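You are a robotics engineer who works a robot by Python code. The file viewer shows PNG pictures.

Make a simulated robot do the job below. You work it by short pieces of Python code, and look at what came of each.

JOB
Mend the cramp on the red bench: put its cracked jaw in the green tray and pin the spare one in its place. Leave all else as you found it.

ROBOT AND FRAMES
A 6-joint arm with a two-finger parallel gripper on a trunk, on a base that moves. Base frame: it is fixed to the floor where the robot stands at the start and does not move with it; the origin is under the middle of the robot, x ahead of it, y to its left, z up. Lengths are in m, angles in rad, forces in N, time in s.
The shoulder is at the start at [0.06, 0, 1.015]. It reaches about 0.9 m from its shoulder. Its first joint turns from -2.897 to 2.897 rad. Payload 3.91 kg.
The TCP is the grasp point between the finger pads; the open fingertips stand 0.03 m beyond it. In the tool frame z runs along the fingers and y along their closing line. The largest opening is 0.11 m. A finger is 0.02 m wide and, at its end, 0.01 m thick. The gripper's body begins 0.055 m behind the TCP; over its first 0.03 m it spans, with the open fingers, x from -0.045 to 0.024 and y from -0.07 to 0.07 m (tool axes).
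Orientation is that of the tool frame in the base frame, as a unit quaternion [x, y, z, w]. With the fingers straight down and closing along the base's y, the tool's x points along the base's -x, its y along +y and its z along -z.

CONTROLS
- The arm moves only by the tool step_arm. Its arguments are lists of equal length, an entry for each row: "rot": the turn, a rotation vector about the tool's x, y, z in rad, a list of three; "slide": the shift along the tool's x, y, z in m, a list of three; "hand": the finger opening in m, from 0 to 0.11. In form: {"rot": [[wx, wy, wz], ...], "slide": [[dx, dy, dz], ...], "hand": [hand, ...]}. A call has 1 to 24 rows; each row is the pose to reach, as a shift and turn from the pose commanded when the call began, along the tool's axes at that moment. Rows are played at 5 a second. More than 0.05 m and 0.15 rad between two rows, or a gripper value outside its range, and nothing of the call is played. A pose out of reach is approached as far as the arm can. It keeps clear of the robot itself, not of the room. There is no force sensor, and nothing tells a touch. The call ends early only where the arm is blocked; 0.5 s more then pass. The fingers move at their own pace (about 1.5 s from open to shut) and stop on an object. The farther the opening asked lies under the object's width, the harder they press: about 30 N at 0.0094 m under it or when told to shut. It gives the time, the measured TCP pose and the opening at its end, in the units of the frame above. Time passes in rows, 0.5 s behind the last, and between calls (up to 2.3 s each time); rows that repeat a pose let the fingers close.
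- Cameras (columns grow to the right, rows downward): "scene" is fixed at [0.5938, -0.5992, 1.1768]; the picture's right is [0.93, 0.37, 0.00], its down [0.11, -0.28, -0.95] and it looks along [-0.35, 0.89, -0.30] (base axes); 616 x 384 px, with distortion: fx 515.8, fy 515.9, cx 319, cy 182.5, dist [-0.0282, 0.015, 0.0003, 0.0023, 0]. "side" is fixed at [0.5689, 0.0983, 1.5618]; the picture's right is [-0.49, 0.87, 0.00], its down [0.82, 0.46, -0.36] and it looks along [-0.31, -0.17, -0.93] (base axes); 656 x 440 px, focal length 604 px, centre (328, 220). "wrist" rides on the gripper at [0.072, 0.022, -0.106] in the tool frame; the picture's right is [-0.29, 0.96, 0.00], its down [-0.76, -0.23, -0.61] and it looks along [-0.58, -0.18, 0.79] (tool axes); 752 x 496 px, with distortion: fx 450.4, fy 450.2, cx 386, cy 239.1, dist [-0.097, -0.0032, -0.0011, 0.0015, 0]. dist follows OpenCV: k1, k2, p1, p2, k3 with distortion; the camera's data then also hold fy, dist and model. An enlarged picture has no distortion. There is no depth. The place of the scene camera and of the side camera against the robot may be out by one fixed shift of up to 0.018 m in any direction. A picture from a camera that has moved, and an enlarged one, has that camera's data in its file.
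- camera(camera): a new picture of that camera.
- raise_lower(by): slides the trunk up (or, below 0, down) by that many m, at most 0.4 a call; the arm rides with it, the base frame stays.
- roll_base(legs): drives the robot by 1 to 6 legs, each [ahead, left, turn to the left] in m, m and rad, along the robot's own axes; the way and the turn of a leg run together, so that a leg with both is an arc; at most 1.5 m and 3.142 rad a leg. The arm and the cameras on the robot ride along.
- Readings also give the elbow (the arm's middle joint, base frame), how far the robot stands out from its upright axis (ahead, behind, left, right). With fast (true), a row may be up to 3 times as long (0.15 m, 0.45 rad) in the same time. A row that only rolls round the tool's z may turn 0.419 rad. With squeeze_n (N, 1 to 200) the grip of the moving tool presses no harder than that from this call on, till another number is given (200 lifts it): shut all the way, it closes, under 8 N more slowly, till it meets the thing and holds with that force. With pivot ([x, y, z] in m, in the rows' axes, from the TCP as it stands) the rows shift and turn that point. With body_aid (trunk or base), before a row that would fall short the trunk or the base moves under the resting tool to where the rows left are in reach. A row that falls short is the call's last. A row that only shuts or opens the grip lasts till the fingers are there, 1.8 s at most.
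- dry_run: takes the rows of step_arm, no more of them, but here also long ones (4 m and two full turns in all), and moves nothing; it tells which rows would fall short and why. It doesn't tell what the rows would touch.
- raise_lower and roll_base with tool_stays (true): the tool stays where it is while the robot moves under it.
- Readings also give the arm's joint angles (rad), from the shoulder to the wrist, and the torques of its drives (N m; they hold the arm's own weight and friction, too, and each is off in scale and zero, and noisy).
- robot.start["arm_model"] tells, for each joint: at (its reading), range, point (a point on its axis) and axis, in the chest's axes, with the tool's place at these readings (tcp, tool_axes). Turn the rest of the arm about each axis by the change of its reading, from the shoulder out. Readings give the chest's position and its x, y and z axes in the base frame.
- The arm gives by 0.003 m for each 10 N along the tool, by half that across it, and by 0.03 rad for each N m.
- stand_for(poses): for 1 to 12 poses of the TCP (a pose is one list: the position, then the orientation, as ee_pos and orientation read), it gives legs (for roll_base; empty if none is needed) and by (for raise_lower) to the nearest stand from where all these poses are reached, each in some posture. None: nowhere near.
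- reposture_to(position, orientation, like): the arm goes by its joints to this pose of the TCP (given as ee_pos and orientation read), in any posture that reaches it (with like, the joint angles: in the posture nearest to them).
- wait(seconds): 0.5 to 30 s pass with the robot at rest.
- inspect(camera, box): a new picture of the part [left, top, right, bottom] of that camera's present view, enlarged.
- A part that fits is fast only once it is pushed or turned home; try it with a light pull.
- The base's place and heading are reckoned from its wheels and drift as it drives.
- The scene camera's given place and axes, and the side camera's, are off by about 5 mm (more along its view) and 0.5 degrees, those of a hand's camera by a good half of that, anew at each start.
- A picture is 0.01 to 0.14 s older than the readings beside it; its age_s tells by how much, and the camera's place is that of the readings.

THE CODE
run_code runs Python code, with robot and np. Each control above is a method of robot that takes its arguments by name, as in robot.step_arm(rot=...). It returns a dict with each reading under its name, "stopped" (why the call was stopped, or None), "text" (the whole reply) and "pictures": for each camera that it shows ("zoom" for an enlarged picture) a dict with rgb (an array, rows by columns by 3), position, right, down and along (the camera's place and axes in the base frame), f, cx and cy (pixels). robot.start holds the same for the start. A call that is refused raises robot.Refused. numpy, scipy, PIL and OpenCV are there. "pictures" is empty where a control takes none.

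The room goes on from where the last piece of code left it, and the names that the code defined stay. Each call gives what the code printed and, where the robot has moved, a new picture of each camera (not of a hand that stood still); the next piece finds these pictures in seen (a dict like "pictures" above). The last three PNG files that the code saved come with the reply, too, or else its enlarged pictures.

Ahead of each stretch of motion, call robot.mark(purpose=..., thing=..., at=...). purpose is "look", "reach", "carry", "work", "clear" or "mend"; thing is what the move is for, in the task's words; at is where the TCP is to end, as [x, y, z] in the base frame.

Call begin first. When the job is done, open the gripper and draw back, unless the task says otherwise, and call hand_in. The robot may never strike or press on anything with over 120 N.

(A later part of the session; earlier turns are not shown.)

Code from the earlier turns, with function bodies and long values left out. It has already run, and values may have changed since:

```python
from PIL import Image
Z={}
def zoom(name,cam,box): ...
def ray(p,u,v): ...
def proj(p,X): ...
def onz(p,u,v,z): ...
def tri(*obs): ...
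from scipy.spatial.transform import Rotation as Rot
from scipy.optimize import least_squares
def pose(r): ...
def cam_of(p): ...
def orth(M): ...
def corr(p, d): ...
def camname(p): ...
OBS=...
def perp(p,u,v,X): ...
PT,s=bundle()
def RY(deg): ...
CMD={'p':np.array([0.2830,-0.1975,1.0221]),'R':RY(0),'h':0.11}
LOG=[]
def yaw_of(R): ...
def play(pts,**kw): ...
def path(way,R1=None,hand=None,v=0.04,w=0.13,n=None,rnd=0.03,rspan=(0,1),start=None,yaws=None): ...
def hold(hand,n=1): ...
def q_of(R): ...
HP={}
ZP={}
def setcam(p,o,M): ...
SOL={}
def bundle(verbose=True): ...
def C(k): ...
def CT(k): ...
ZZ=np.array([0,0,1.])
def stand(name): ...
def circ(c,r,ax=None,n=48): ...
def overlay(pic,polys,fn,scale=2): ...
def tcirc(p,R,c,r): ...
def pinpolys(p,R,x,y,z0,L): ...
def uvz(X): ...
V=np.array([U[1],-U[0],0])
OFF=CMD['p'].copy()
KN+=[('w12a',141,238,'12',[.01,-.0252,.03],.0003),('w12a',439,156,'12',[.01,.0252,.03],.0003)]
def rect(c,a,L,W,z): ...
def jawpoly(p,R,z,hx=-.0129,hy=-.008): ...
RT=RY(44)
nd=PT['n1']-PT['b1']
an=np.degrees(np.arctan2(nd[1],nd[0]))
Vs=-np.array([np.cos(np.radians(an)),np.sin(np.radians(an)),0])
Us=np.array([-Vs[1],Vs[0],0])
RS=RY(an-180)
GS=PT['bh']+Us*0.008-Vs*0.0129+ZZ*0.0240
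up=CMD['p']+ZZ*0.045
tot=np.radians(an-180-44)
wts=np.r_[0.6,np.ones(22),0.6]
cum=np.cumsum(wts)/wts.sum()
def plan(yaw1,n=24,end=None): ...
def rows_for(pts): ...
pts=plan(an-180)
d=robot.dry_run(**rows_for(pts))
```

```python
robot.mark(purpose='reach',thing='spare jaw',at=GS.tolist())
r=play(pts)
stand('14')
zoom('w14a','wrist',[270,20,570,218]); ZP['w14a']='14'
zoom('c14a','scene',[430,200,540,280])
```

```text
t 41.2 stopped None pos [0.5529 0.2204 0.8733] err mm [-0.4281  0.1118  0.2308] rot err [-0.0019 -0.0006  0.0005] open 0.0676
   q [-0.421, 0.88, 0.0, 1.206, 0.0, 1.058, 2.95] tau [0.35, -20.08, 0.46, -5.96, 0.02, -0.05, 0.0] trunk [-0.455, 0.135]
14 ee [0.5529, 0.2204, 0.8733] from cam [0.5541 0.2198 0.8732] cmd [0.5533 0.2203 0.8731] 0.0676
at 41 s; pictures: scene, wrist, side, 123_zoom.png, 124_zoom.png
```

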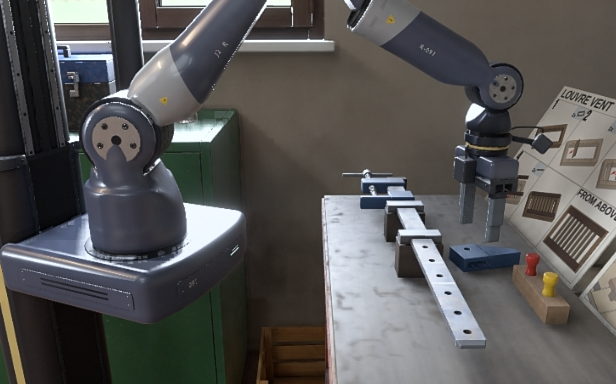

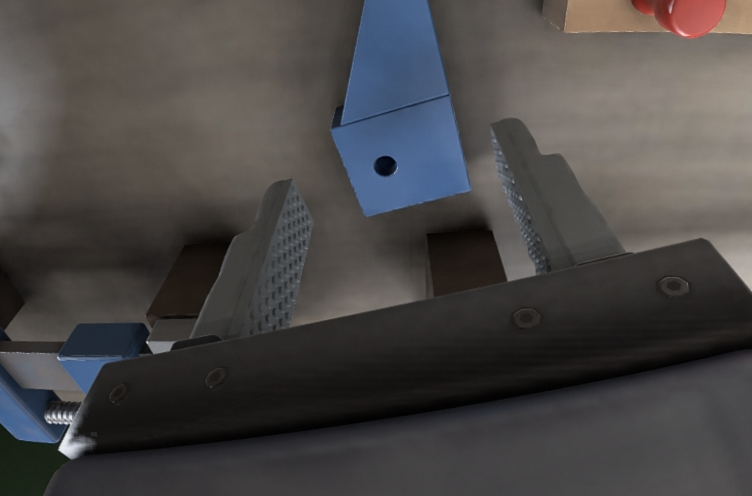

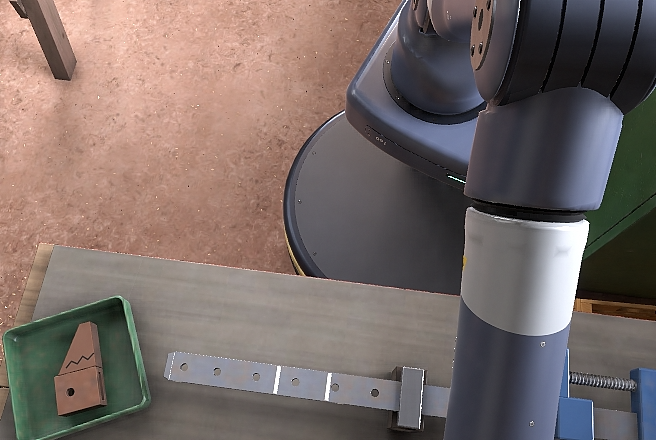

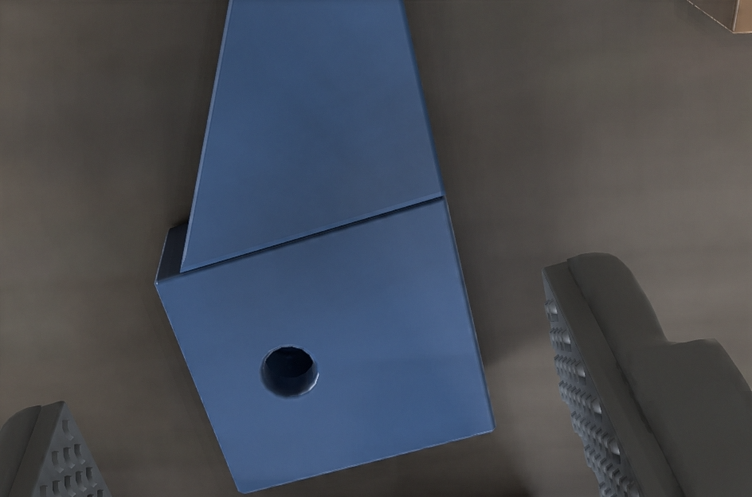

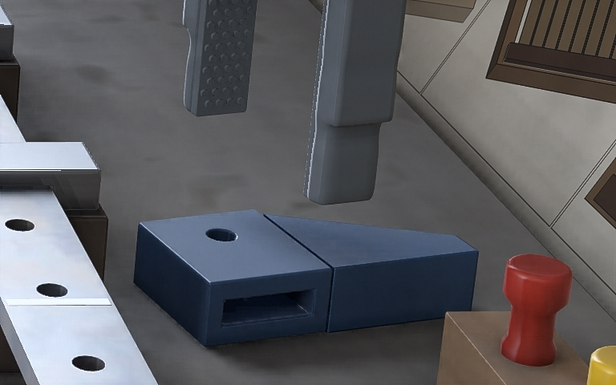

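```python
OBS['bh']+=[('w14a',290,371.5),('c14a',221.5,235)]; OBS['b3'].append(('w14a',155,283)); OBS['b4'].append(('w14a',241,493)); OBS['b1'].append(('w14a',493,430)); OBS['b2'].append(('w14a',444,199))
KN+=[('w14a',64,400,'14',[.01,-.0343,.03],.0003),('w14a',542,267,'14',[.01,.0343,.03],.0003),('c14a',197,117,'14',[-.01,-.0343,.03],.0004),('c14a',246,111,'14',[.01,-.0343,.03],.0004)]
OBS['h4']=[('s12b',253,171.5),('c14a',88,363.5)]; OBS['h5'].append(('c14a',52,290)); OBS['h6'].append(('c14a',20,225))
bundle(False)
p,R=SOL['T']['14']
for k in ('bh','b1','b2','b3','b4','n1','n2','b1b'): print(k,PT[k],R.T@(PT[k]-p)*1e3)
print(PT['h4'])
```

```text
cost 143.25605797833208 mount [ 0.0746  0.0203 -0.107 ] [ 0.0003 -0.0052 -0.0039]
[('j1', 'c2', array([-0.7, -0.3])), ('j1', 'w6a', array([0.1, 0.7])), ('j2', 'c2', array([ 0.5, -0. ])), ('j3', 's2', array([ 0.4, -0.5])), ('j4', 's2', array([ 0.2, -0.5])), ('kc3', 'c4', array([ 0.6, -0.1])), ([-0.01, 0.0555, 0.03], 'wr', array([0. , 0.6])), ([-0.01, 0.0555, 0.03], 'sf', array([-0.1,  0.7])), ([0.01, 0.0229, 0.03], 'cf3', array([0.3, 0.2])), ([0.01, 0.0092, 0.03], 'c4a', array([-0.9,  0.5])), ([-0.01, -0.0346, 0.03], 'w10a', array([-0.5, -0.4])), ([0.01, 0.0252, 0.03], 'w12a', array([ 0.7, -0. ])), ([-0.01, -0.0343, 0.03], 'c14a', array([0.3, 0.5])), ([0.01, -0.0343, 0.03], 'c14a', array([-0.5,  0.2]))]
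 stand 0 [ 0.2831 -0.1972  1.022 ] d [ 0.4414 -0.4946 -0.6653  0.0996  0.0599 -0.1659]
 stand 1 [ 0.5352 -0.0947  0.9946] d [ 0.0577  0.716  -0.4691  0.2116  1.428  -0.3795]
 stand 2 [ 0.5645 -0.0858  0.8881] d [0.2264 1.0508 0.2313 1.4969 0.244  1.6084]
 stand 3 [ 0.5641 -0.0858  0.9323] d [ 0.586  -0.3478 -0.2758  0.6803 -1.1859  1.6435]
 stand 4 [0.6564 0.0989 0.8779] d [-0.2096 -0.513   0.0097  0.3281 -0.5629  0.4473]
 stand 6 [0.5183 0.0334 0.8953] d [ 0.6926 -0.2743  1.4684  1.7941 -0.8724  1.588 ]
 stand 7 [0.518  0.033  0.9394] d [-0.2212 -1.4341 -0.1613 -1.1864 -0.8908 -0.9368]
 stand 8 [0.6358 0.1554 0.8859] d [-1.0964  0.2907  0.5909 -0.0879 -1.7176  1.647 ]
 stand 10 [0.5028 0.0349 0.8815] d [-0.6889 -0.5998  0.6732  0.2502  0.2465  0.4063]
 stand 11 [0.5027 0.035  0.8811] d [ 0.3893 -0.166  -0.653  -0.2686  0.4327  0.2292]
 stand 12 [ 0.5741 -0.1429  0.8808] d [-0.5124 -1.4975 -0.3744 -0.4471  0.2514  1.5358]
 stand 13 [ 0.641 -0.2    0.84 ] d [-0.3568  0.19   -0.2776  0.0515 -0.506   0.7124]
 stand 14 [0.5528 0.2202 0.8728] d [-0.0811 -0.1967 -0.4952  0.2185  1.8154 -0.5343]
bh [0.5385 0.2192 0.8097] [-12.1567  -7.4796  63.1701]
b1 [0.5389 0.1802 0.8095] [-34.3256  24.6856  63.4217]
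b2 [0.5755 0.2055 0.8097] [10.2723 25.0241 63.0898]
b3 [0.5472 0.2457 0.8094] [ 10.1889 -24.0944  63.3626]
b4 [0.5109 0.22   0.8095] [-34.3271 -24.0081  63.3484]
n1 [0.6211 0.2378 0.8095] [66.077  24.8134 63.1846]
n2 [0.6138 0.2485 0.8092] [66.2829 11.8643 63.4383]
b1b [0.5394 0.1804 0.7862] [-33.7449  24.7836  86.6415]
[0.5182 0.033  0.8491]
at 41 s; pictures: none, as the robot has not moved
```

```python
g=CMD['p']+RS@np.array([0.0005,0.0004,0.0392])
r=play(path([g],v=0.012))
stand('15')
zoom('w15a','wrist',[250,60,610,298]); ZP['w15a']='15'
zoom('c15a','scene',[435,220,538,284])
```

```text
t 42.5 stopped None pos [0.5529 0.2199 0.8328] err mm [-1.0672 -0.3489 -1.0692] rot err [-0.0025  0.0013  0.0005] open 0.0676
   q [-0.419, 0.948, 0.0, 1.22, 0.0, 0.977, 2.948] tau [0.04, -21.28, 0.47, -5.27, 0.03, -0.16, 0.05] trunk [-0.455, 0.135]
15 ee [0.5529, 0.2199, 0.8328] from cam [0.5529 0.2196 0.8326] cmd [0.554  0.2202 0.8339] 0.0676
at 43 s; pictures: scene, wrist, side, 128_zoom.png, 129_zoom.png
```

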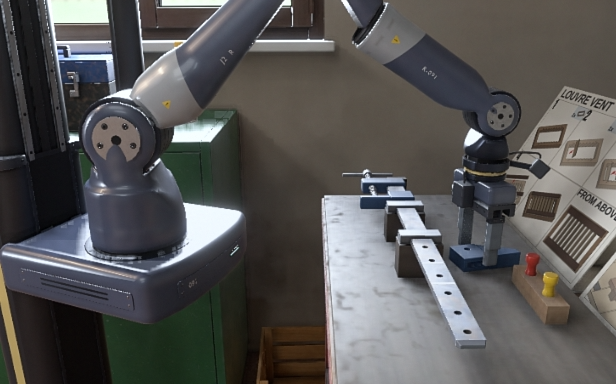

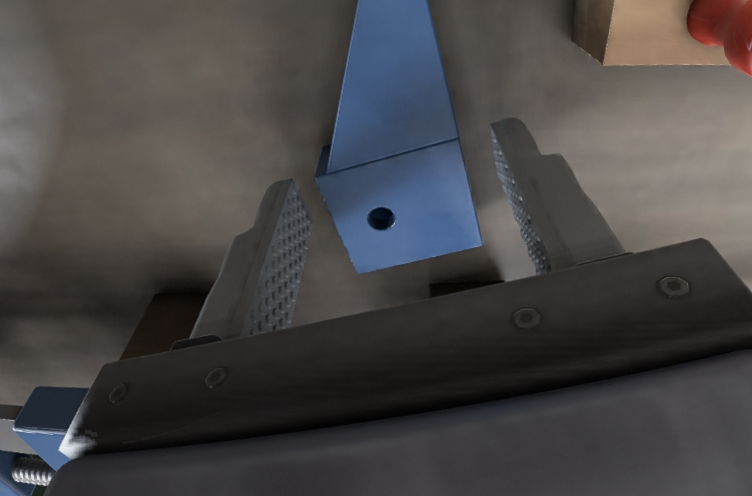

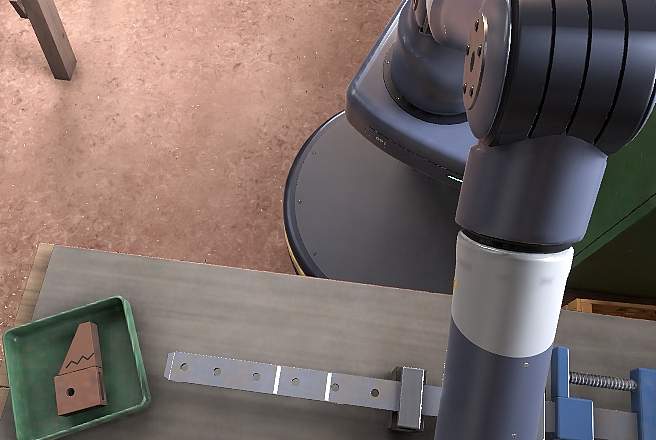

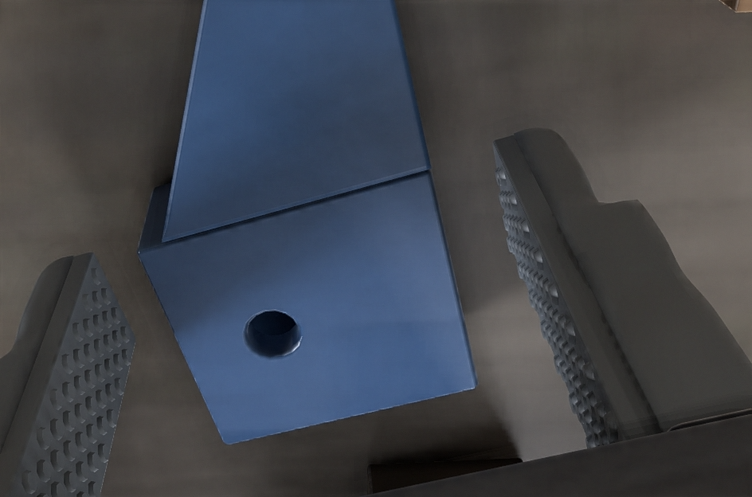

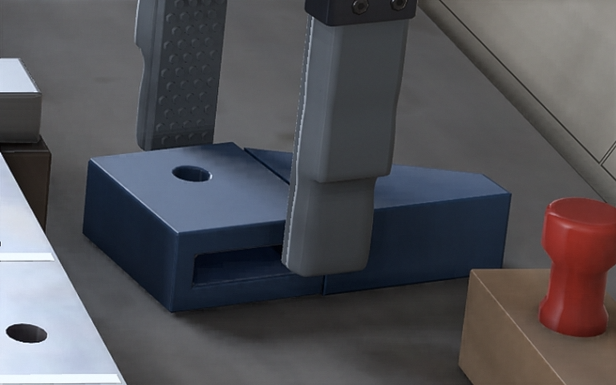

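```python
JM=np.array([[0,0,0],[22.4,-16.6,0.3],[-22.3,-16.6,0.3],[-22.3,32.5,0.3],[22.4,32.6,0.3]])*1e-3  # tool-like axes: x to nose, y to front, z down
def jawfit(k,px,free=False):
    c=CT(k)
    def f(x):
        Rj=Rot.from_rotvec(x[3:]).as_matrix()
        return np.r_[np.concatenate([proj(c,x[:3]+Rj@m)-q for m,q in zip(JM,px)]),x[3:5]/(0.05 if free else 0.003)]
    s=least_squares(f,[-.013,-.008,.024,0,0,0],x_scale=1e-3); print(k,'hole mm',s.x[:3]*1e3,'rot deg',np.degrees(s.x[3:]),'res',np.round(s.fun[:10],1)); return s.x
A=[(279,339),(146,253),(229,450),(482,395),(437,175)]
B=[(273,333.5),(138,253),(224,444),(476,387),(430,173)]
jawfit('w12a',A);jawfit('w12a',A,True);jawfit('w15a',B);jawfit('w15a',B,True)
OBS['bh']+=[('w15a',273,333.5),('c15a',191,173.5)]; OBS['b3'].append(('w15a',138,253)); OBS['b4'].append(('w15a',224,444)); OBS['b1'].append(('w15a',476,387)); OBS['b2'].append(('w15a',430,173))
bundle(False)
p,R=SOL['T']['15']
for k in ('bh','b1','b2','b3','b4'): print(k,PT[k],R.T@(PT[k]-p)*1e3)
```

```text
w12a hole mm [-12.745   -7.866   23.5444] rot deg [ 0.03   -0.2402  0.5786] res [-0.2  0.  -2.1  0.9  0.3 -1.6  0.3 -1.6  1.6  1.7]
w12a hole mm [-13.2592  -7.9885  24.3398] rot deg [ 0.3679 -1.9825  0.6026] res [-0.  -0.1 -0.4 -0.4  0.5  0.4 -0.2 -0.3  0.2  0.5]
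w15a hole mm [-12.5354  -8.9159  24.9368] rot deg [0.0565 0.0778 0.1813] res [-0.2  1.5 -0.  -1.6  1.2 -0.1 -0.3  0.6 -0.6 -0.3]
w15a hole mm [-12.4031  -8.8648  24.6952] rot deg [0.4759 0.6131 0.3306] res [-0.1  1.6 -0.3 -0.9  0.8 -0.2 -0.6 -0.3  0.2 -0.1]
cost 149.13936588242387 mount [ 0.0745  0.0203 -0.107 ] [ 0.0006 -0.0052 -0.0041]
[('j1', 'c2', array([-0.7, -0.3])), ('j1', 'w6a', array([0.1, 0.7])), ('j2', 'c2', array([ 0.5, -0. ])), ('j3', 's2', array([ 0.4, -0.5])), ('kc3', 'c4', array([ 0.6, -0.1])), ('kb1', 'c4', array([ 0.5, -0.2])), ([-0.01, 0.0555, 0.03], 'wr', array([0.1, 0.6])), ([-0.01, 0.0555, 0.03], 'sf', array([-0. ,  0.7])), ([0.01, 0.0092, 0.03], 'c4a', array([-0.9,  0.5])), ([0.01, 0.0205, 0.03], 'c6a', array([0.2, 0.4])), ([-0.01, -0.0346, 0.03], 'w10a', array([-0.5, -0.4])), ([0.01, 0.0252, 0.03], 'w12a', array([ 0.7, -0. ])), ([-0.01, -0.0343, 0.03], 'c14a', array([0.3, 0.5])), ([0.01, -0.0343, 0.03], 'c14a', array([-0.5,  0.2]))]
 stand 0 [ 0.2831 -0.1972  1.022 ] d [ 0.409  -0.4963 -0.6515  0.1046  0.0758 -0.1488]
 stand 1 [ 0.5352 -0.0947  0.9946] d [ 0.0675  0.7183 -0.4652  0.2109  1.3184 -0.3779]
 stand 2 [ 0.5645 -0.0859  0.8881] d [0.2324 1.0418 0.1941 1.4633 0.2329 1.6047]
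 stand 3 [ 0.5641 -0.0858  0.9323] d [ 0.5943 -0.3453 -0.279   0.6814 -1.1931  1.645 ]
 stand 4 [0.6564 0.099  0.8779] d [-0.182  -0.4452 -0.0333  0.4334 -0.5878  0.366 ]
 stand 6 [0.5183 0.0335 0.8952] d [ 0.662  -0.2362  1.4327  1.7712 -0.8163  1.689 ]
 stand 7 [0.518  0.033  0.9395] d [-0.2468 -1.3943 -0.1394 -1.1414 -0.7767 -0.8065]
 stand 8 [0.6358 0.1555 0.8859] d [-1.1117  0.4138  0.6271  0.0637 -1.6804  1.6055]
 stand 10 [0.5028 0.0349 0.8814] d [-0.7329 -0.5652  0.6375  0.212   0.2643  0.4711]
 stand 11 [0.5027 0.035  0.8811] d [ 0.3893 -0.166  -0.653  -0.2686  0.4327  0.2292]
 stand 12 [ 0.5741 -0.1429  0.8808] d [-0.5125 -1.5244 -0.3814 -0.4652  0.2521  1.5334]
 stand 13 [ 0.641 -0.2    0.84 ] d [-0.3568  0.19   -0.2776  0.0515 -0.506   0.7124]
 stand 14 [0.5528 0.2205 0.8726] d [-0.0834  0.0733 -0.7456  0.5686  1.645  -0.6977]
 stand 15 [0.5533 0.2194 0.8333] d [ 0.3641 -0.5489  0.5157  0.7523  0.9085  0.4193]
bh [0.5385 0.2196 0.8093] [-11.8555  -8.662   24.0444]
b1 [0.5389 0.1804 0.8091] [-34.0747  23.5385  24.2857]
b2 [0.5755 0.2058 0.8095] [10.4595 23.8914 23.8269]
b3 [0.5472 0.2459 0.8092] [ 10.362  -25.1738  24.0508]
b4 [0.5108 0.2204 0.8091] [-34.0116 -25.3208  24.2652]
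at 43 s; pictures: none, as the robot has not moved
```

```python
a=CMD['p']+RS@np.array([0,-0.0005,0.0002])
r=play([(a,RS,0.0)]*4)
robot.mark(purpose='carry',thing='spare jaw',at=OFF.tolist())
r=play(path([a+ZZ*0.075],v=0.02))
stand('16')
zoom('w16a','wrist',[250,60,610,298]); ZP['w16a']='16'
zoom('c16a','scene',[440,170,543,234])
```

```text
t 43.9 stopped None pos [0.5528 0.2199 0.8332] err mm [-0.8794 -0.7578 -0.4692] rot err [-0.005   0.0026  0.0005] open 0.0495
   q [-0.419, 0.948, 0.0, 1.216, -0.002, 0.981, 2.948] tau [0.13, -21.08, 0.49, -5.32, -0.08, -0.58, 0.02] trunk [-0.455, 0.135]
t 45.5 stopped None pos [0.5533 0.2202 0.9086] err mm [-0.3794 -0.4578 -0.0692] rot err [-0.005   0.0026  0.0005] open 0.0
   q [-0.419, 0.827, 0.0, 1.18, -0.002, 1.136, 2.95] tau [0.06, -19.3, 0.52, -6.16, 0.0, -0.08, 0.02] trunk [-0.455, 0.135]
16 ee [0.5533, 0.2202, 0.9086] from cam [0.5538 0.2197 0.9084] cmd [0.5537 0.2207 0.9087] 0.0
at 46 s; pictures: scene, wrist, side, 134_zoom.png, 135_zoom.png
```

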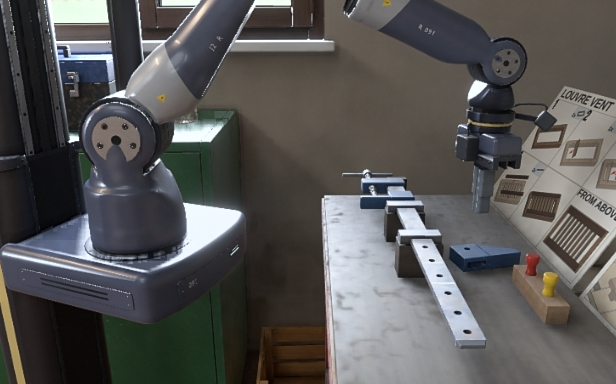

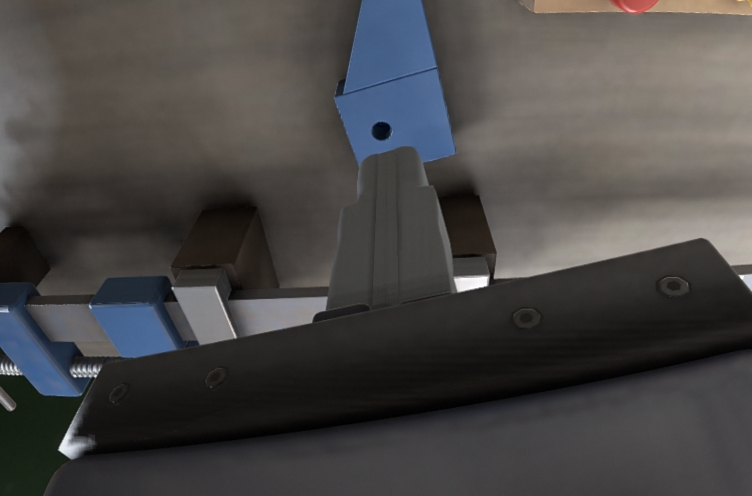

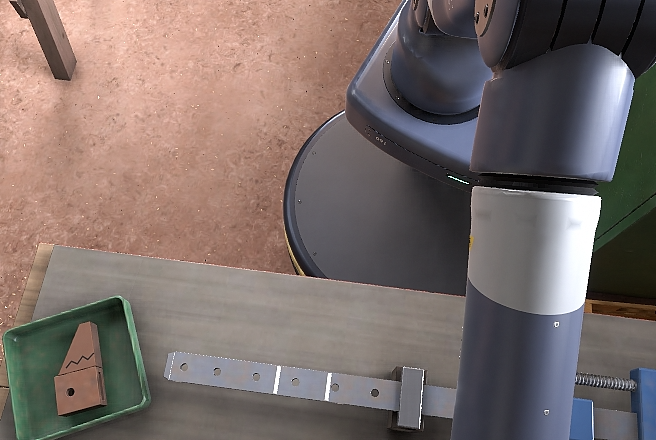

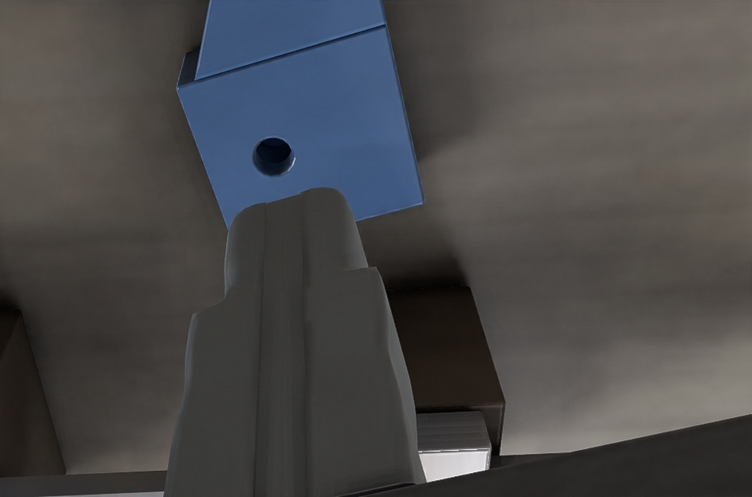

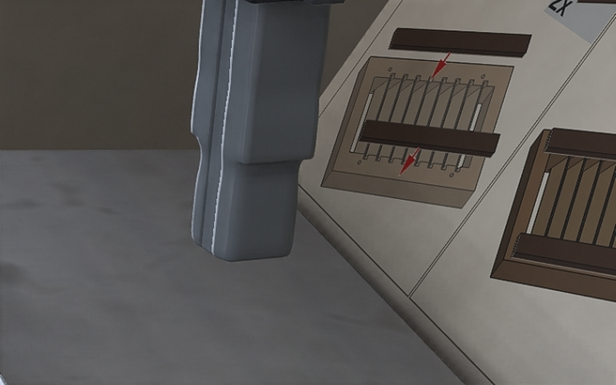

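```python
zoom('c16b','scene',[435,220,538,284])
c=C('w16a') if '16' in SOL['cams'] else setcam(Z['w16a'],HP['16']['cp']+HP['16']['cR']@SOL['mount'][0],HP['16']['cR']@SOL['mount'][1])
for k,(u,v) in dict(bh=(274,156.5),b3=(177,89),b1=(423,204),b2=(386,27)).items(): print(k,(onz(c,u,v,PT[k][2])-PT[k])*1e3)
a=Z['c15a']['rgb'].astype(int); b=Z['c16b']['rgb'].astype(int)
Image.fromarray(np.vstack([Z['c15a']['rgb'],Z['c16b']['rgb'],np.clip(128+(b-a)*2,0,255).astype(np.uint8)])).save('d.png')
for l in LOG[-3:]: print(l[2]['text'])
```

```text
bh [0.2975 2.1895 0.    ]
b3 [0.3508 2.2743 0.    ]
b1 [-0.4559  1.9666  0.    ]
b2 [0.1626 1.7611 0.    ]
time: 42.5
ee_pos: [0.5529, 0.2199, 0.8328]
orientation: [0.953, 0.302, -0.001, 0.001]
opening: 0.0676
joint angles: [-0.419, 0.948, 0.0, 1.22, 0.0, 0.977, 2.948]
joint torques: [0.04, -21.28, 0.47, -5.27, 0.03, -0.16, 0.05]
elbow: [0.3113, 0.1145, 1.2521]
joints allow a turn about the tool's z of: [0.0, -5.934]
trunk travel left (down, up): [-0.455, 0.135]
robot x, y, heading: [0.003, 0.0001, -0.002]
stands out: [0.65, 0.296, 0.296, 0.296]
chest position: [0.0008, 0.0006, 1.0153]
chest axes: [[1.0, 0.0, -0.0011], [0.0, 1.0, -0.001], [0.0011, 0.001, 1.0]]
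time: 43.9
ee_pos: [0.5528, 0.2199, 0.8332]
orientation: [0.953, 0.302, -0.002, 0.002]
opening: 0.0495
joint angles: [-0.419, 0.948, 0.0, 1.216, -0.002, 0.981, 2.948]
joint torques: [0.13, -21.08, 0.49, -5.32, -0.08, -0.58, 0.02]
elbow: [0.3113, 0.1145, 1.2521]
joints allow a turn about the tool's z of: [0.0, -5.934]
trunk travel left (down, up): [-0.455, 0.135]
robot x, y, heading: [0.003, 0.0001, -0.002]
stands out: [0.65, 0.296, 0.296, 0.296]
chest position: [0.0007, 0.0006, 1.0153]
chest axes: [[1.0, 0.0, -0.001], [0.0, 1.0, -0.001], [0.001, 0.001, 1.0]]
time: 45.5
ee_pos: [0.5533, 0.2202, 0.9086]
orientation: [0.953, 0.302, -0.002, 0.002]
opening: 0.0
joint angles: [-0.419, 0.827, 0.0, 1.18, -0.002, 1.136, 2.95]
joint torques: [0.06, -19.3, 0.52, -6.16, 0.0, -0.08, 0.02]
elbow: [0.2865, 0.1003, 1.286]
joints allow a turn about the tool's z of: [0.0, -5.934]
trunk travel left (down, up): [-0.455, 0.135]
robot x, y, heading: [0.003, 0.0001, -0.002]
stands out: [0.649, 0.296, 0.296, 0.296]
chest position: [0.0006, 0.0005, 1.0153]
chest axes: [[1.0, 0.0, -0.0009], [0.0, 1.0, -0.001], [0.0009, 0.001, 1.0]]
at 46 s; pictures: d.png
```

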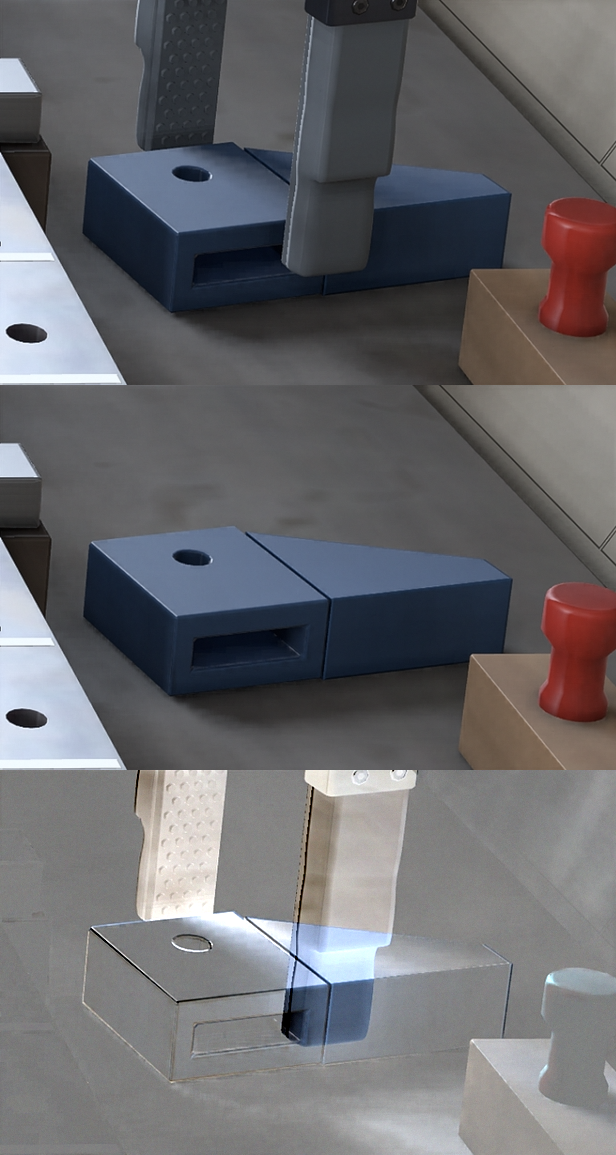

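```python
OLD={k:PT[k].copy() for k in ('bh','b1','b2','b3','b4')}
g=CMD['p']+RS@np.array([0.0148,0,0.075+0.0123])+np.array([0.0002,0.0006,0])
print(g,RS.T@(PT['bh']-g))
robot.mark(purpose='mend',thing='spare jaw',at=g.tolist())
pts=path([g+ZZ*0.05,g],hand=0.068,n=10,rnd=0.015)
print(robot.dry_run(**rows_for(pts))['text'], [round(p[2],3) for p,_,_ in pts])
r=play(pts)
stand('17')
zoom('w17a','wrist',[230,80,590,318]); ZP['w17a']='17'
zoom('c17a','scene',[435,220,538,284])
```

```text
[0.566  0.2298 0.8214] [-0.0283 -0.0074  0.0121]
every row is in reach [np.float64(0.906), np.float64(0.899), np.float64(0.888), np.float64(0.877), np.float64(0.866), np.float64(0.855), np.float64(0.843), np.float64(0.832), np.float64(0.824), np.float64(0.821)]
t 47.8 stopped None pos [0.5645 0.2293 0.8192] err mm [-1.4825 -0.4757 -2.1692] rot err [-0.0069  0.002   0.0005] open 0.0681
   q [-0.428, 1.0, 0.0, 1.155, -0.005, 0.988, 2.958] tau [0.01, -21.68, 0.42, -5.3, 0.0, -0.16, 0.05] trunk [-0.455, 0.135]
17 ee [0.5645, 0.2293, 0.8192] from cam [0.5653 0.2292 0.8222] cmd [0.566  0.2298 0.8214] 0.0681
at 48 s; pictures: scene, wrist, side, 141_zoom.png, 142_zoom.png
```

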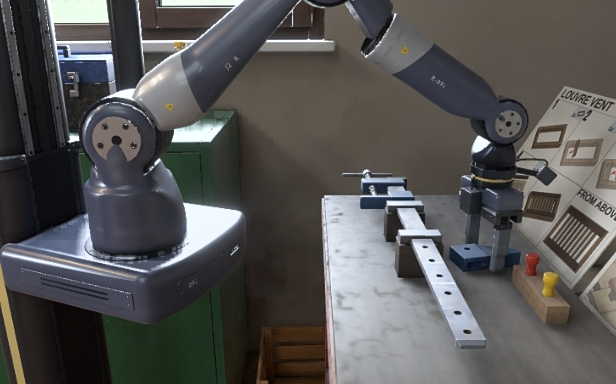

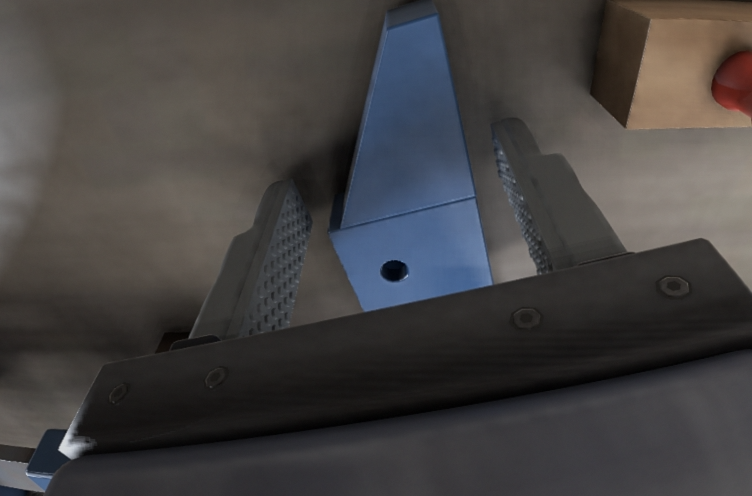

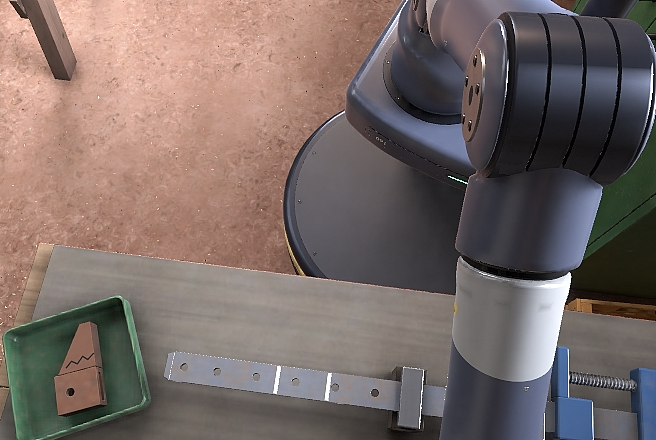

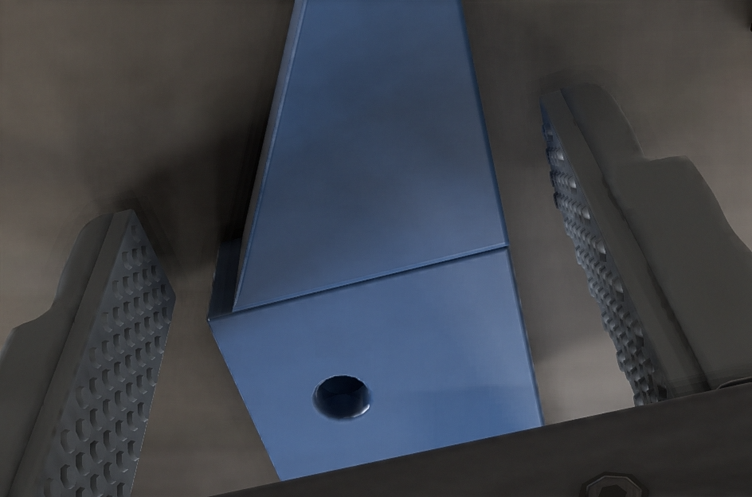

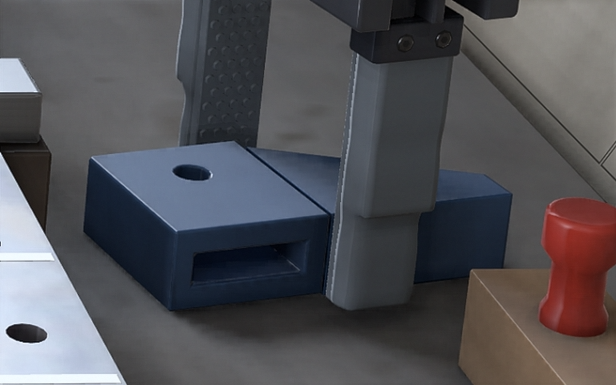

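```python
zoom('w17b','wrist',[320,0,500,119]); ZP['w17b']='17'
OBS['Bh']=[('w17a',342.5,397.5),('c17a',192,172.5),('w16a',274,156.5)]; OBS['B3']=[('w17a',208,320),('w16a',177,89),('c17a',234,141)]; OBS['B2']=[('w17a',508,248),('w16a',386,27),('c17a',329,213)]
KN+=[('w17a',133,208,'17',[.01,-.0345,.03],.0003),('w17a',176,297,'17',[-.01,-.0345,.03],.0003),('w17a',539,97,'17',[.01,.0345,.03],.0003)]
bundle(False)
p,R=SOL['T']['17']
for k in ('Bh','B3','B2'): print(k,PT[k],R.T@(PT[k]-p)*1e3)
def fpoly(p,R,y): return np.array([p+R@[x,y,z] for x,z in ((.01,-.03),(.01,.03),(-.01,.03),(-.01,-.03))])
h=R.T@(PT['Bh']-p)
polys=[(jawpoly(p,R,h[2],h[0],h[1]),(255,255,0)),(fpoly(p,R,.0345),(255,0,0)),(fpoly(p,R,-.0345),(255,0,0)),(fpoly(p,R,.025),(0,255,0)),(fpoly(p,R,-.025),(0,255,255))]
overlay(C('w17a'),polys,'o1.png'); overlay(C('c17a'),polys,'o2.png'); overlay(C('w17b'),polys,'o3.png',1)
```

```text
cost 159.86833949047747 mount [ 0.0745  0.0202 -0.107 ] [ 0.0007 -0.005  -0.0043]
[('j1', 'c2', array([-0.7, -0.3])), ('j1', 'w6a', array([0.1, 0.7])), ('j2', 'c2', array([ 0.5, -0. ])), ('j3', 's2', array([ 0.4, -0.5])), ('kc3', 'c4', array([ 0.6, -0.1])), ('kb1', 'c4', array([ 0.5, -0.2])), ([-0.01, 0.0555, 0.03], 'wr', array([0.1, 0.6])), ([-0.01, 0.0555, 0.03], 'sf', array([-0.1,  0.7])), ([0.01, 0.0092, 0.03], 'c4a', array([-0.8,  0.6])), ([0.01, 0.0205, 0.03], 'c6a', array([0.2, 0.4])), ([-0.01, -0.0346, 0.03], 'w10a', array([-0.5, -0.4])), ([0.01, 0.0252, 0.03], 'w12a', array([ 0.7, -0. ])), ([-0.01, -0.0343, 0.03], 'c14a', array([0.3, 0.5])), ([0.01, -0.0343, 0.03], 'c14a', array([-0.5,  0.3])), ([-0.01, -0.0345, 0.03], 'w17a', array([-0.5, -0.3]))]
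 stand 0 [ 0.2831 -0.1972  1.022 ] d [ 0.4212 -0.5062 -0.658   0.0957  0.0702 -0.1576]
 stand 1 [ 0.5352 -0.0947  0.9946] d [ 0.0898  0.7135 -0.4749  0.1566  1.275  -0.4461]
 stand 2 [ 0.5645 -0.0859  0.8881] d [0.2447 1.0458 0.1855 1.4684 0.2268 1.588 ]
 stand 3 [ 0.5641 -0.0858  0.9323] d [ 0.6048 -0.3452 -0.2776  0.6823 -1.2029  1.6414]
 stand 4 [0.6564 0.099  0.8778] d [-0.2133 -0.4307 -0.0504  0.447  -0.5506  0.3681]
 stand 6 [0.5182 0.0334 0.8952] d [ 0.649  -0.2562  1.4313  1.7358 -0.8136  1.6447]
 stand 7 [0.5179 0.033  0.9395] d [-0.2519 -1.4151 -0.1463 -1.1716 -0.7869 -0.8396]
 stand 8 [0.6357 0.1555 0.8859] d [-1.157   0.4204  0.6174  0.0693 -1.6367  1.6169]
 stand 10 [0.5028 0.0349 0.8814] d [-0.748  -0.5898  0.6427  0.1941  0.2668  0.4354]
 stand 11 [0.5027 0.035  0.8811] d [ 0.3893 -0.166  -0.653  -0.2686  0.4327  0.2292]
 stand 12 [ 0.5741 -0.1429  0.8808] d [-0.4969 -1.52   -0.3736 -0.4593  0.2423  1.5251]
 stand 13 [ 0.641 -0.2    0.84 ] d [-0.3568  0.19   -0.2776  0.0515 -0.506   0.7124]
 stand 14 [0.5528 0.2205 0.8725] d [-0.1384  0.0773 -0.7564  0.5663  1.6824 -0.6995]
 stand 15 [0.5532 0.2194 0.8333] d [ 0.3269 -0.5407  0.5314  0.7567  0.9335  0.411 ]
 stand 16 [0.5538 0.2201 0.9084] d [ 0.4714 -0.0665 -0.1787  0.5352  0.8488 -0.0119]
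 stand 17 [0.565  0.2295 0.8211] d [0.4815 0.1731 1.887  0.9639 0.1594 0.9265]
Bh [0.5385 0.2208 0.8091] [-26.5697  -8.1829  12.1279]
B3 [0.5473 0.247  0.8089] [ -4.2194 -24.5578  12.1203]
B2 [0.5755 0.2067 0.8095] [-4.4315 24.6167 11.7484]
at 48 s; pictures: o1.png, o2.png, o3.png
```

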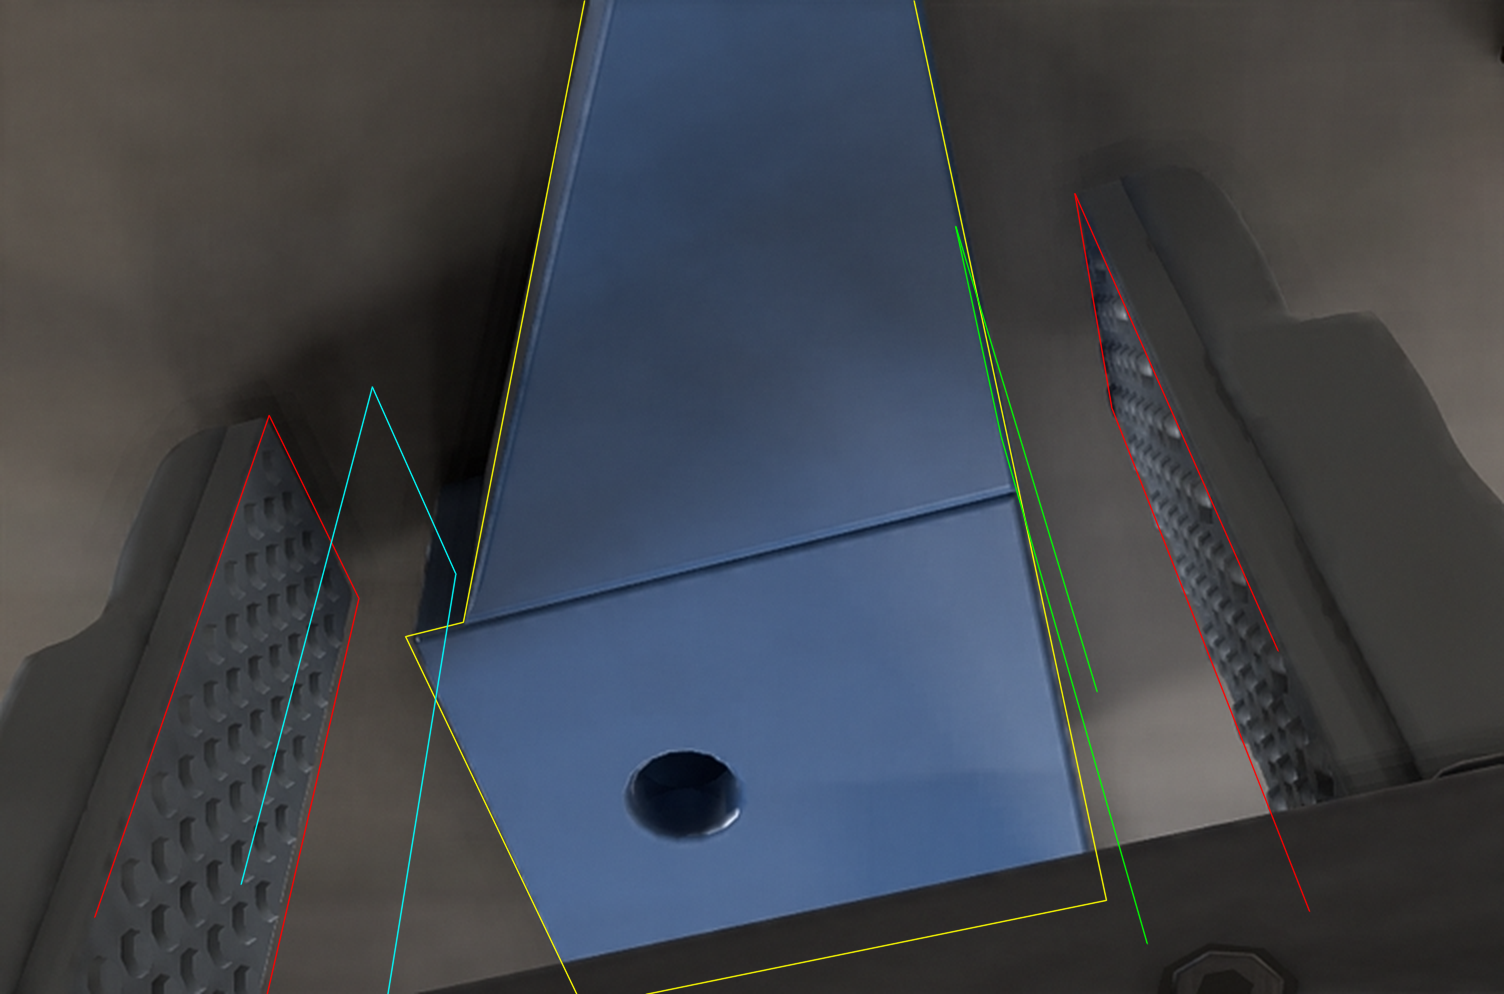

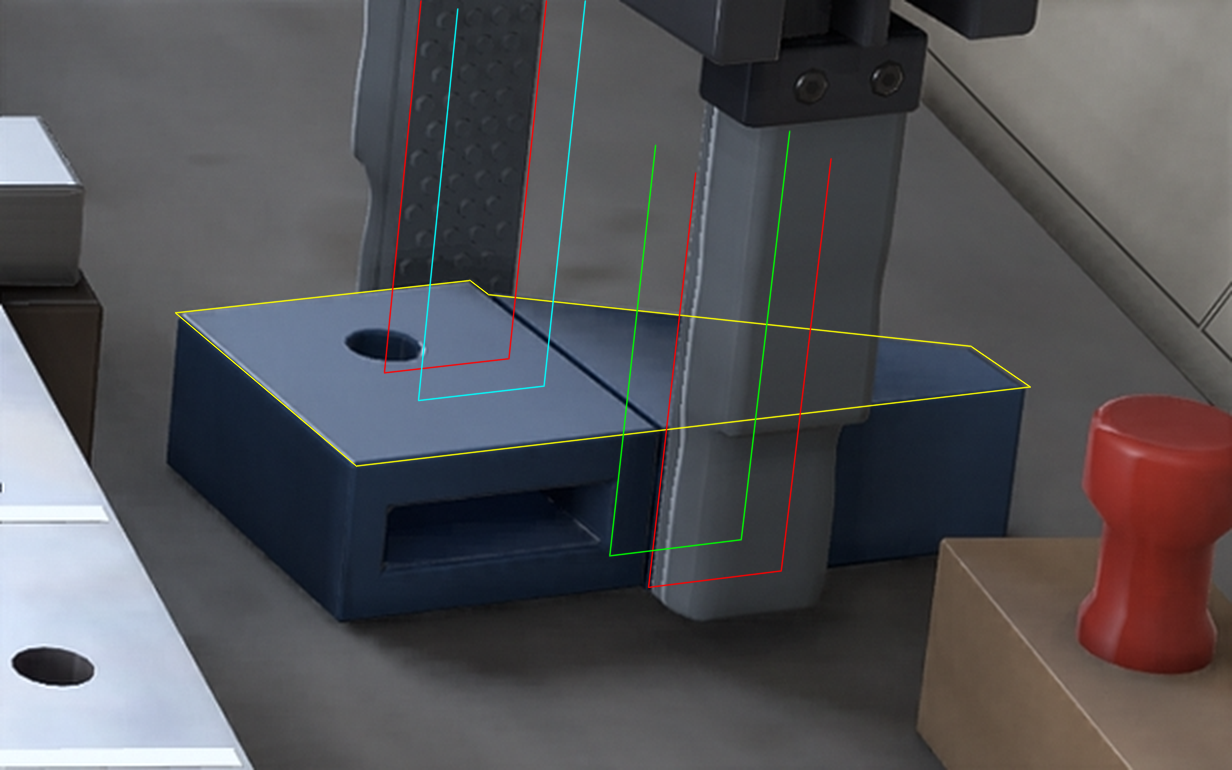

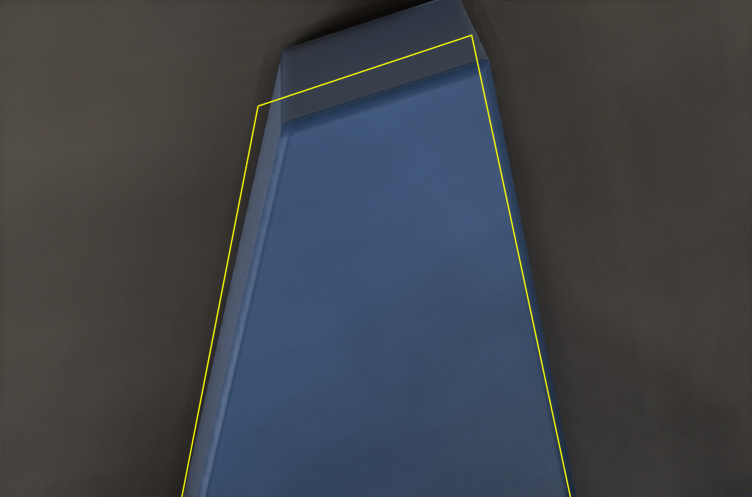

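```python
a=CMD['p']+RS@np.array([0.0008,0,0])
r=play([(a,RS,0.068)]+[(a,RS,0.0)]*4)
zoom('w18a','wrist',[230,80,590,318])
robot.mark(purpose='carry',thing='spare jaw',at=(OFF-V*0.0145-ZZ*0.012).tolist())
r=play(path([a+ZZ*0.008],n=4))
stand('19')
zoom('w19a','wrist',[230,80,590,318]); ZP['w19a']='19'
zoom('c19a','scene',[435,220,538,284])
```

```text
t 49.3 stopped None pos [0.5653 0.2293 0.8217] err mm [-1.3367 -0.9362  0.3308] rot err [-0.0006  0.0019  0.0005] open 0.0499
   q [-0.424, 1.002, 0.0, 1.15, 0.002, 0.99, 2.951] tau [0.71, -21.66, 0.51, -5.26, -0.03, -0.51, -0.06] trunk [-0.455, 0.135]
t 50.5 stopped None pos [0.5666 0.2299 0.8311] err mm [-0.0367 -0.3362  1.7308] rot err [-0.0006  0.0019  0.0005] open 0.0499
   q [-0.424, 0.984, 0.0, 1.15, 0.003, 1.007, 2.951] tau [0.02, -23.8, 0.45, -6.95, -0.03, -0.01, 0.05] trunk [-0.455, 0.135]
19 ee [0.5666, 0.2299, 0.8311] from cam [0.5658 0.2301 0.8321] cmd [0.5666 0.2302 0.8294] 0.0499
at 51 s; pictures: scene, wrist, side, 146_zoom.png, 149_zoom.png, 150_zoom.png
```

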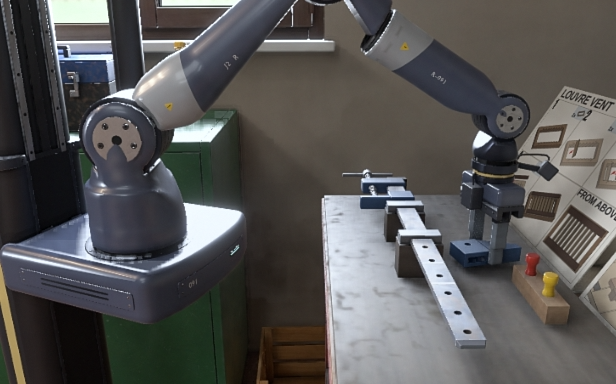

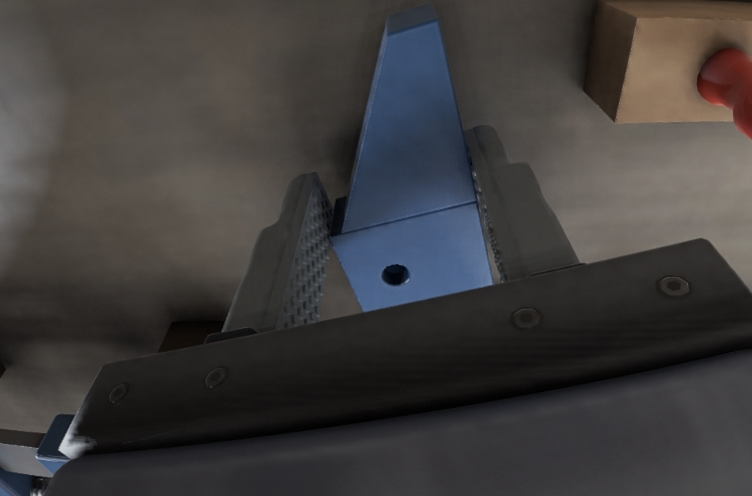

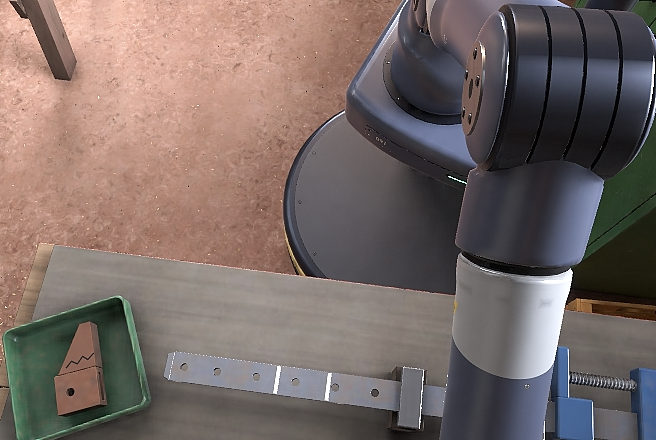

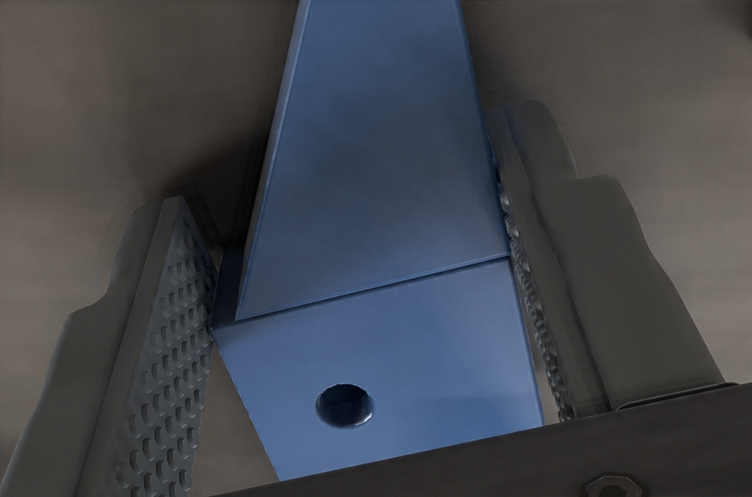

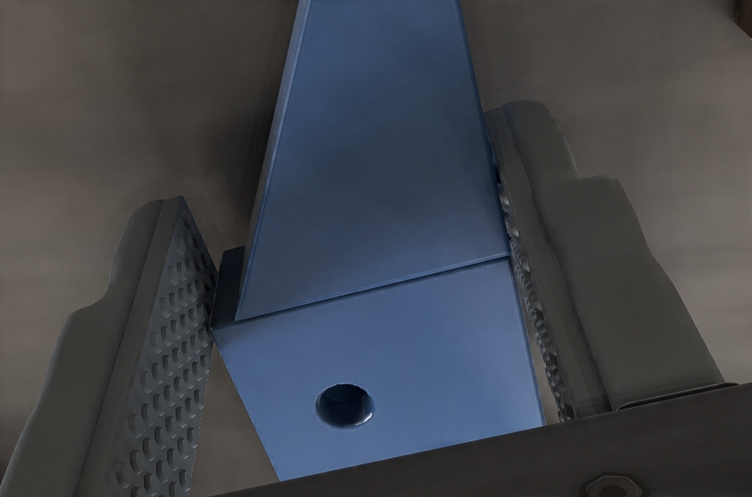

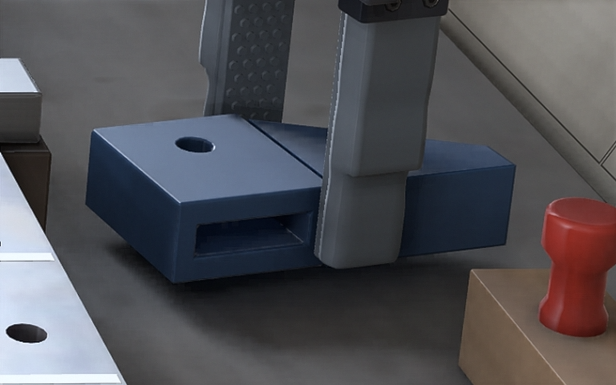

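```python
zoom('w19b','wrist',[320,0,500,119]); ZP['w19b']='19'
zoom('w19c','wrist',[560,0,752,140]); ZP['w19c']='19'
```

```text
at 51 s; pictures: 152_zoom.png, 153_zoom.png
```

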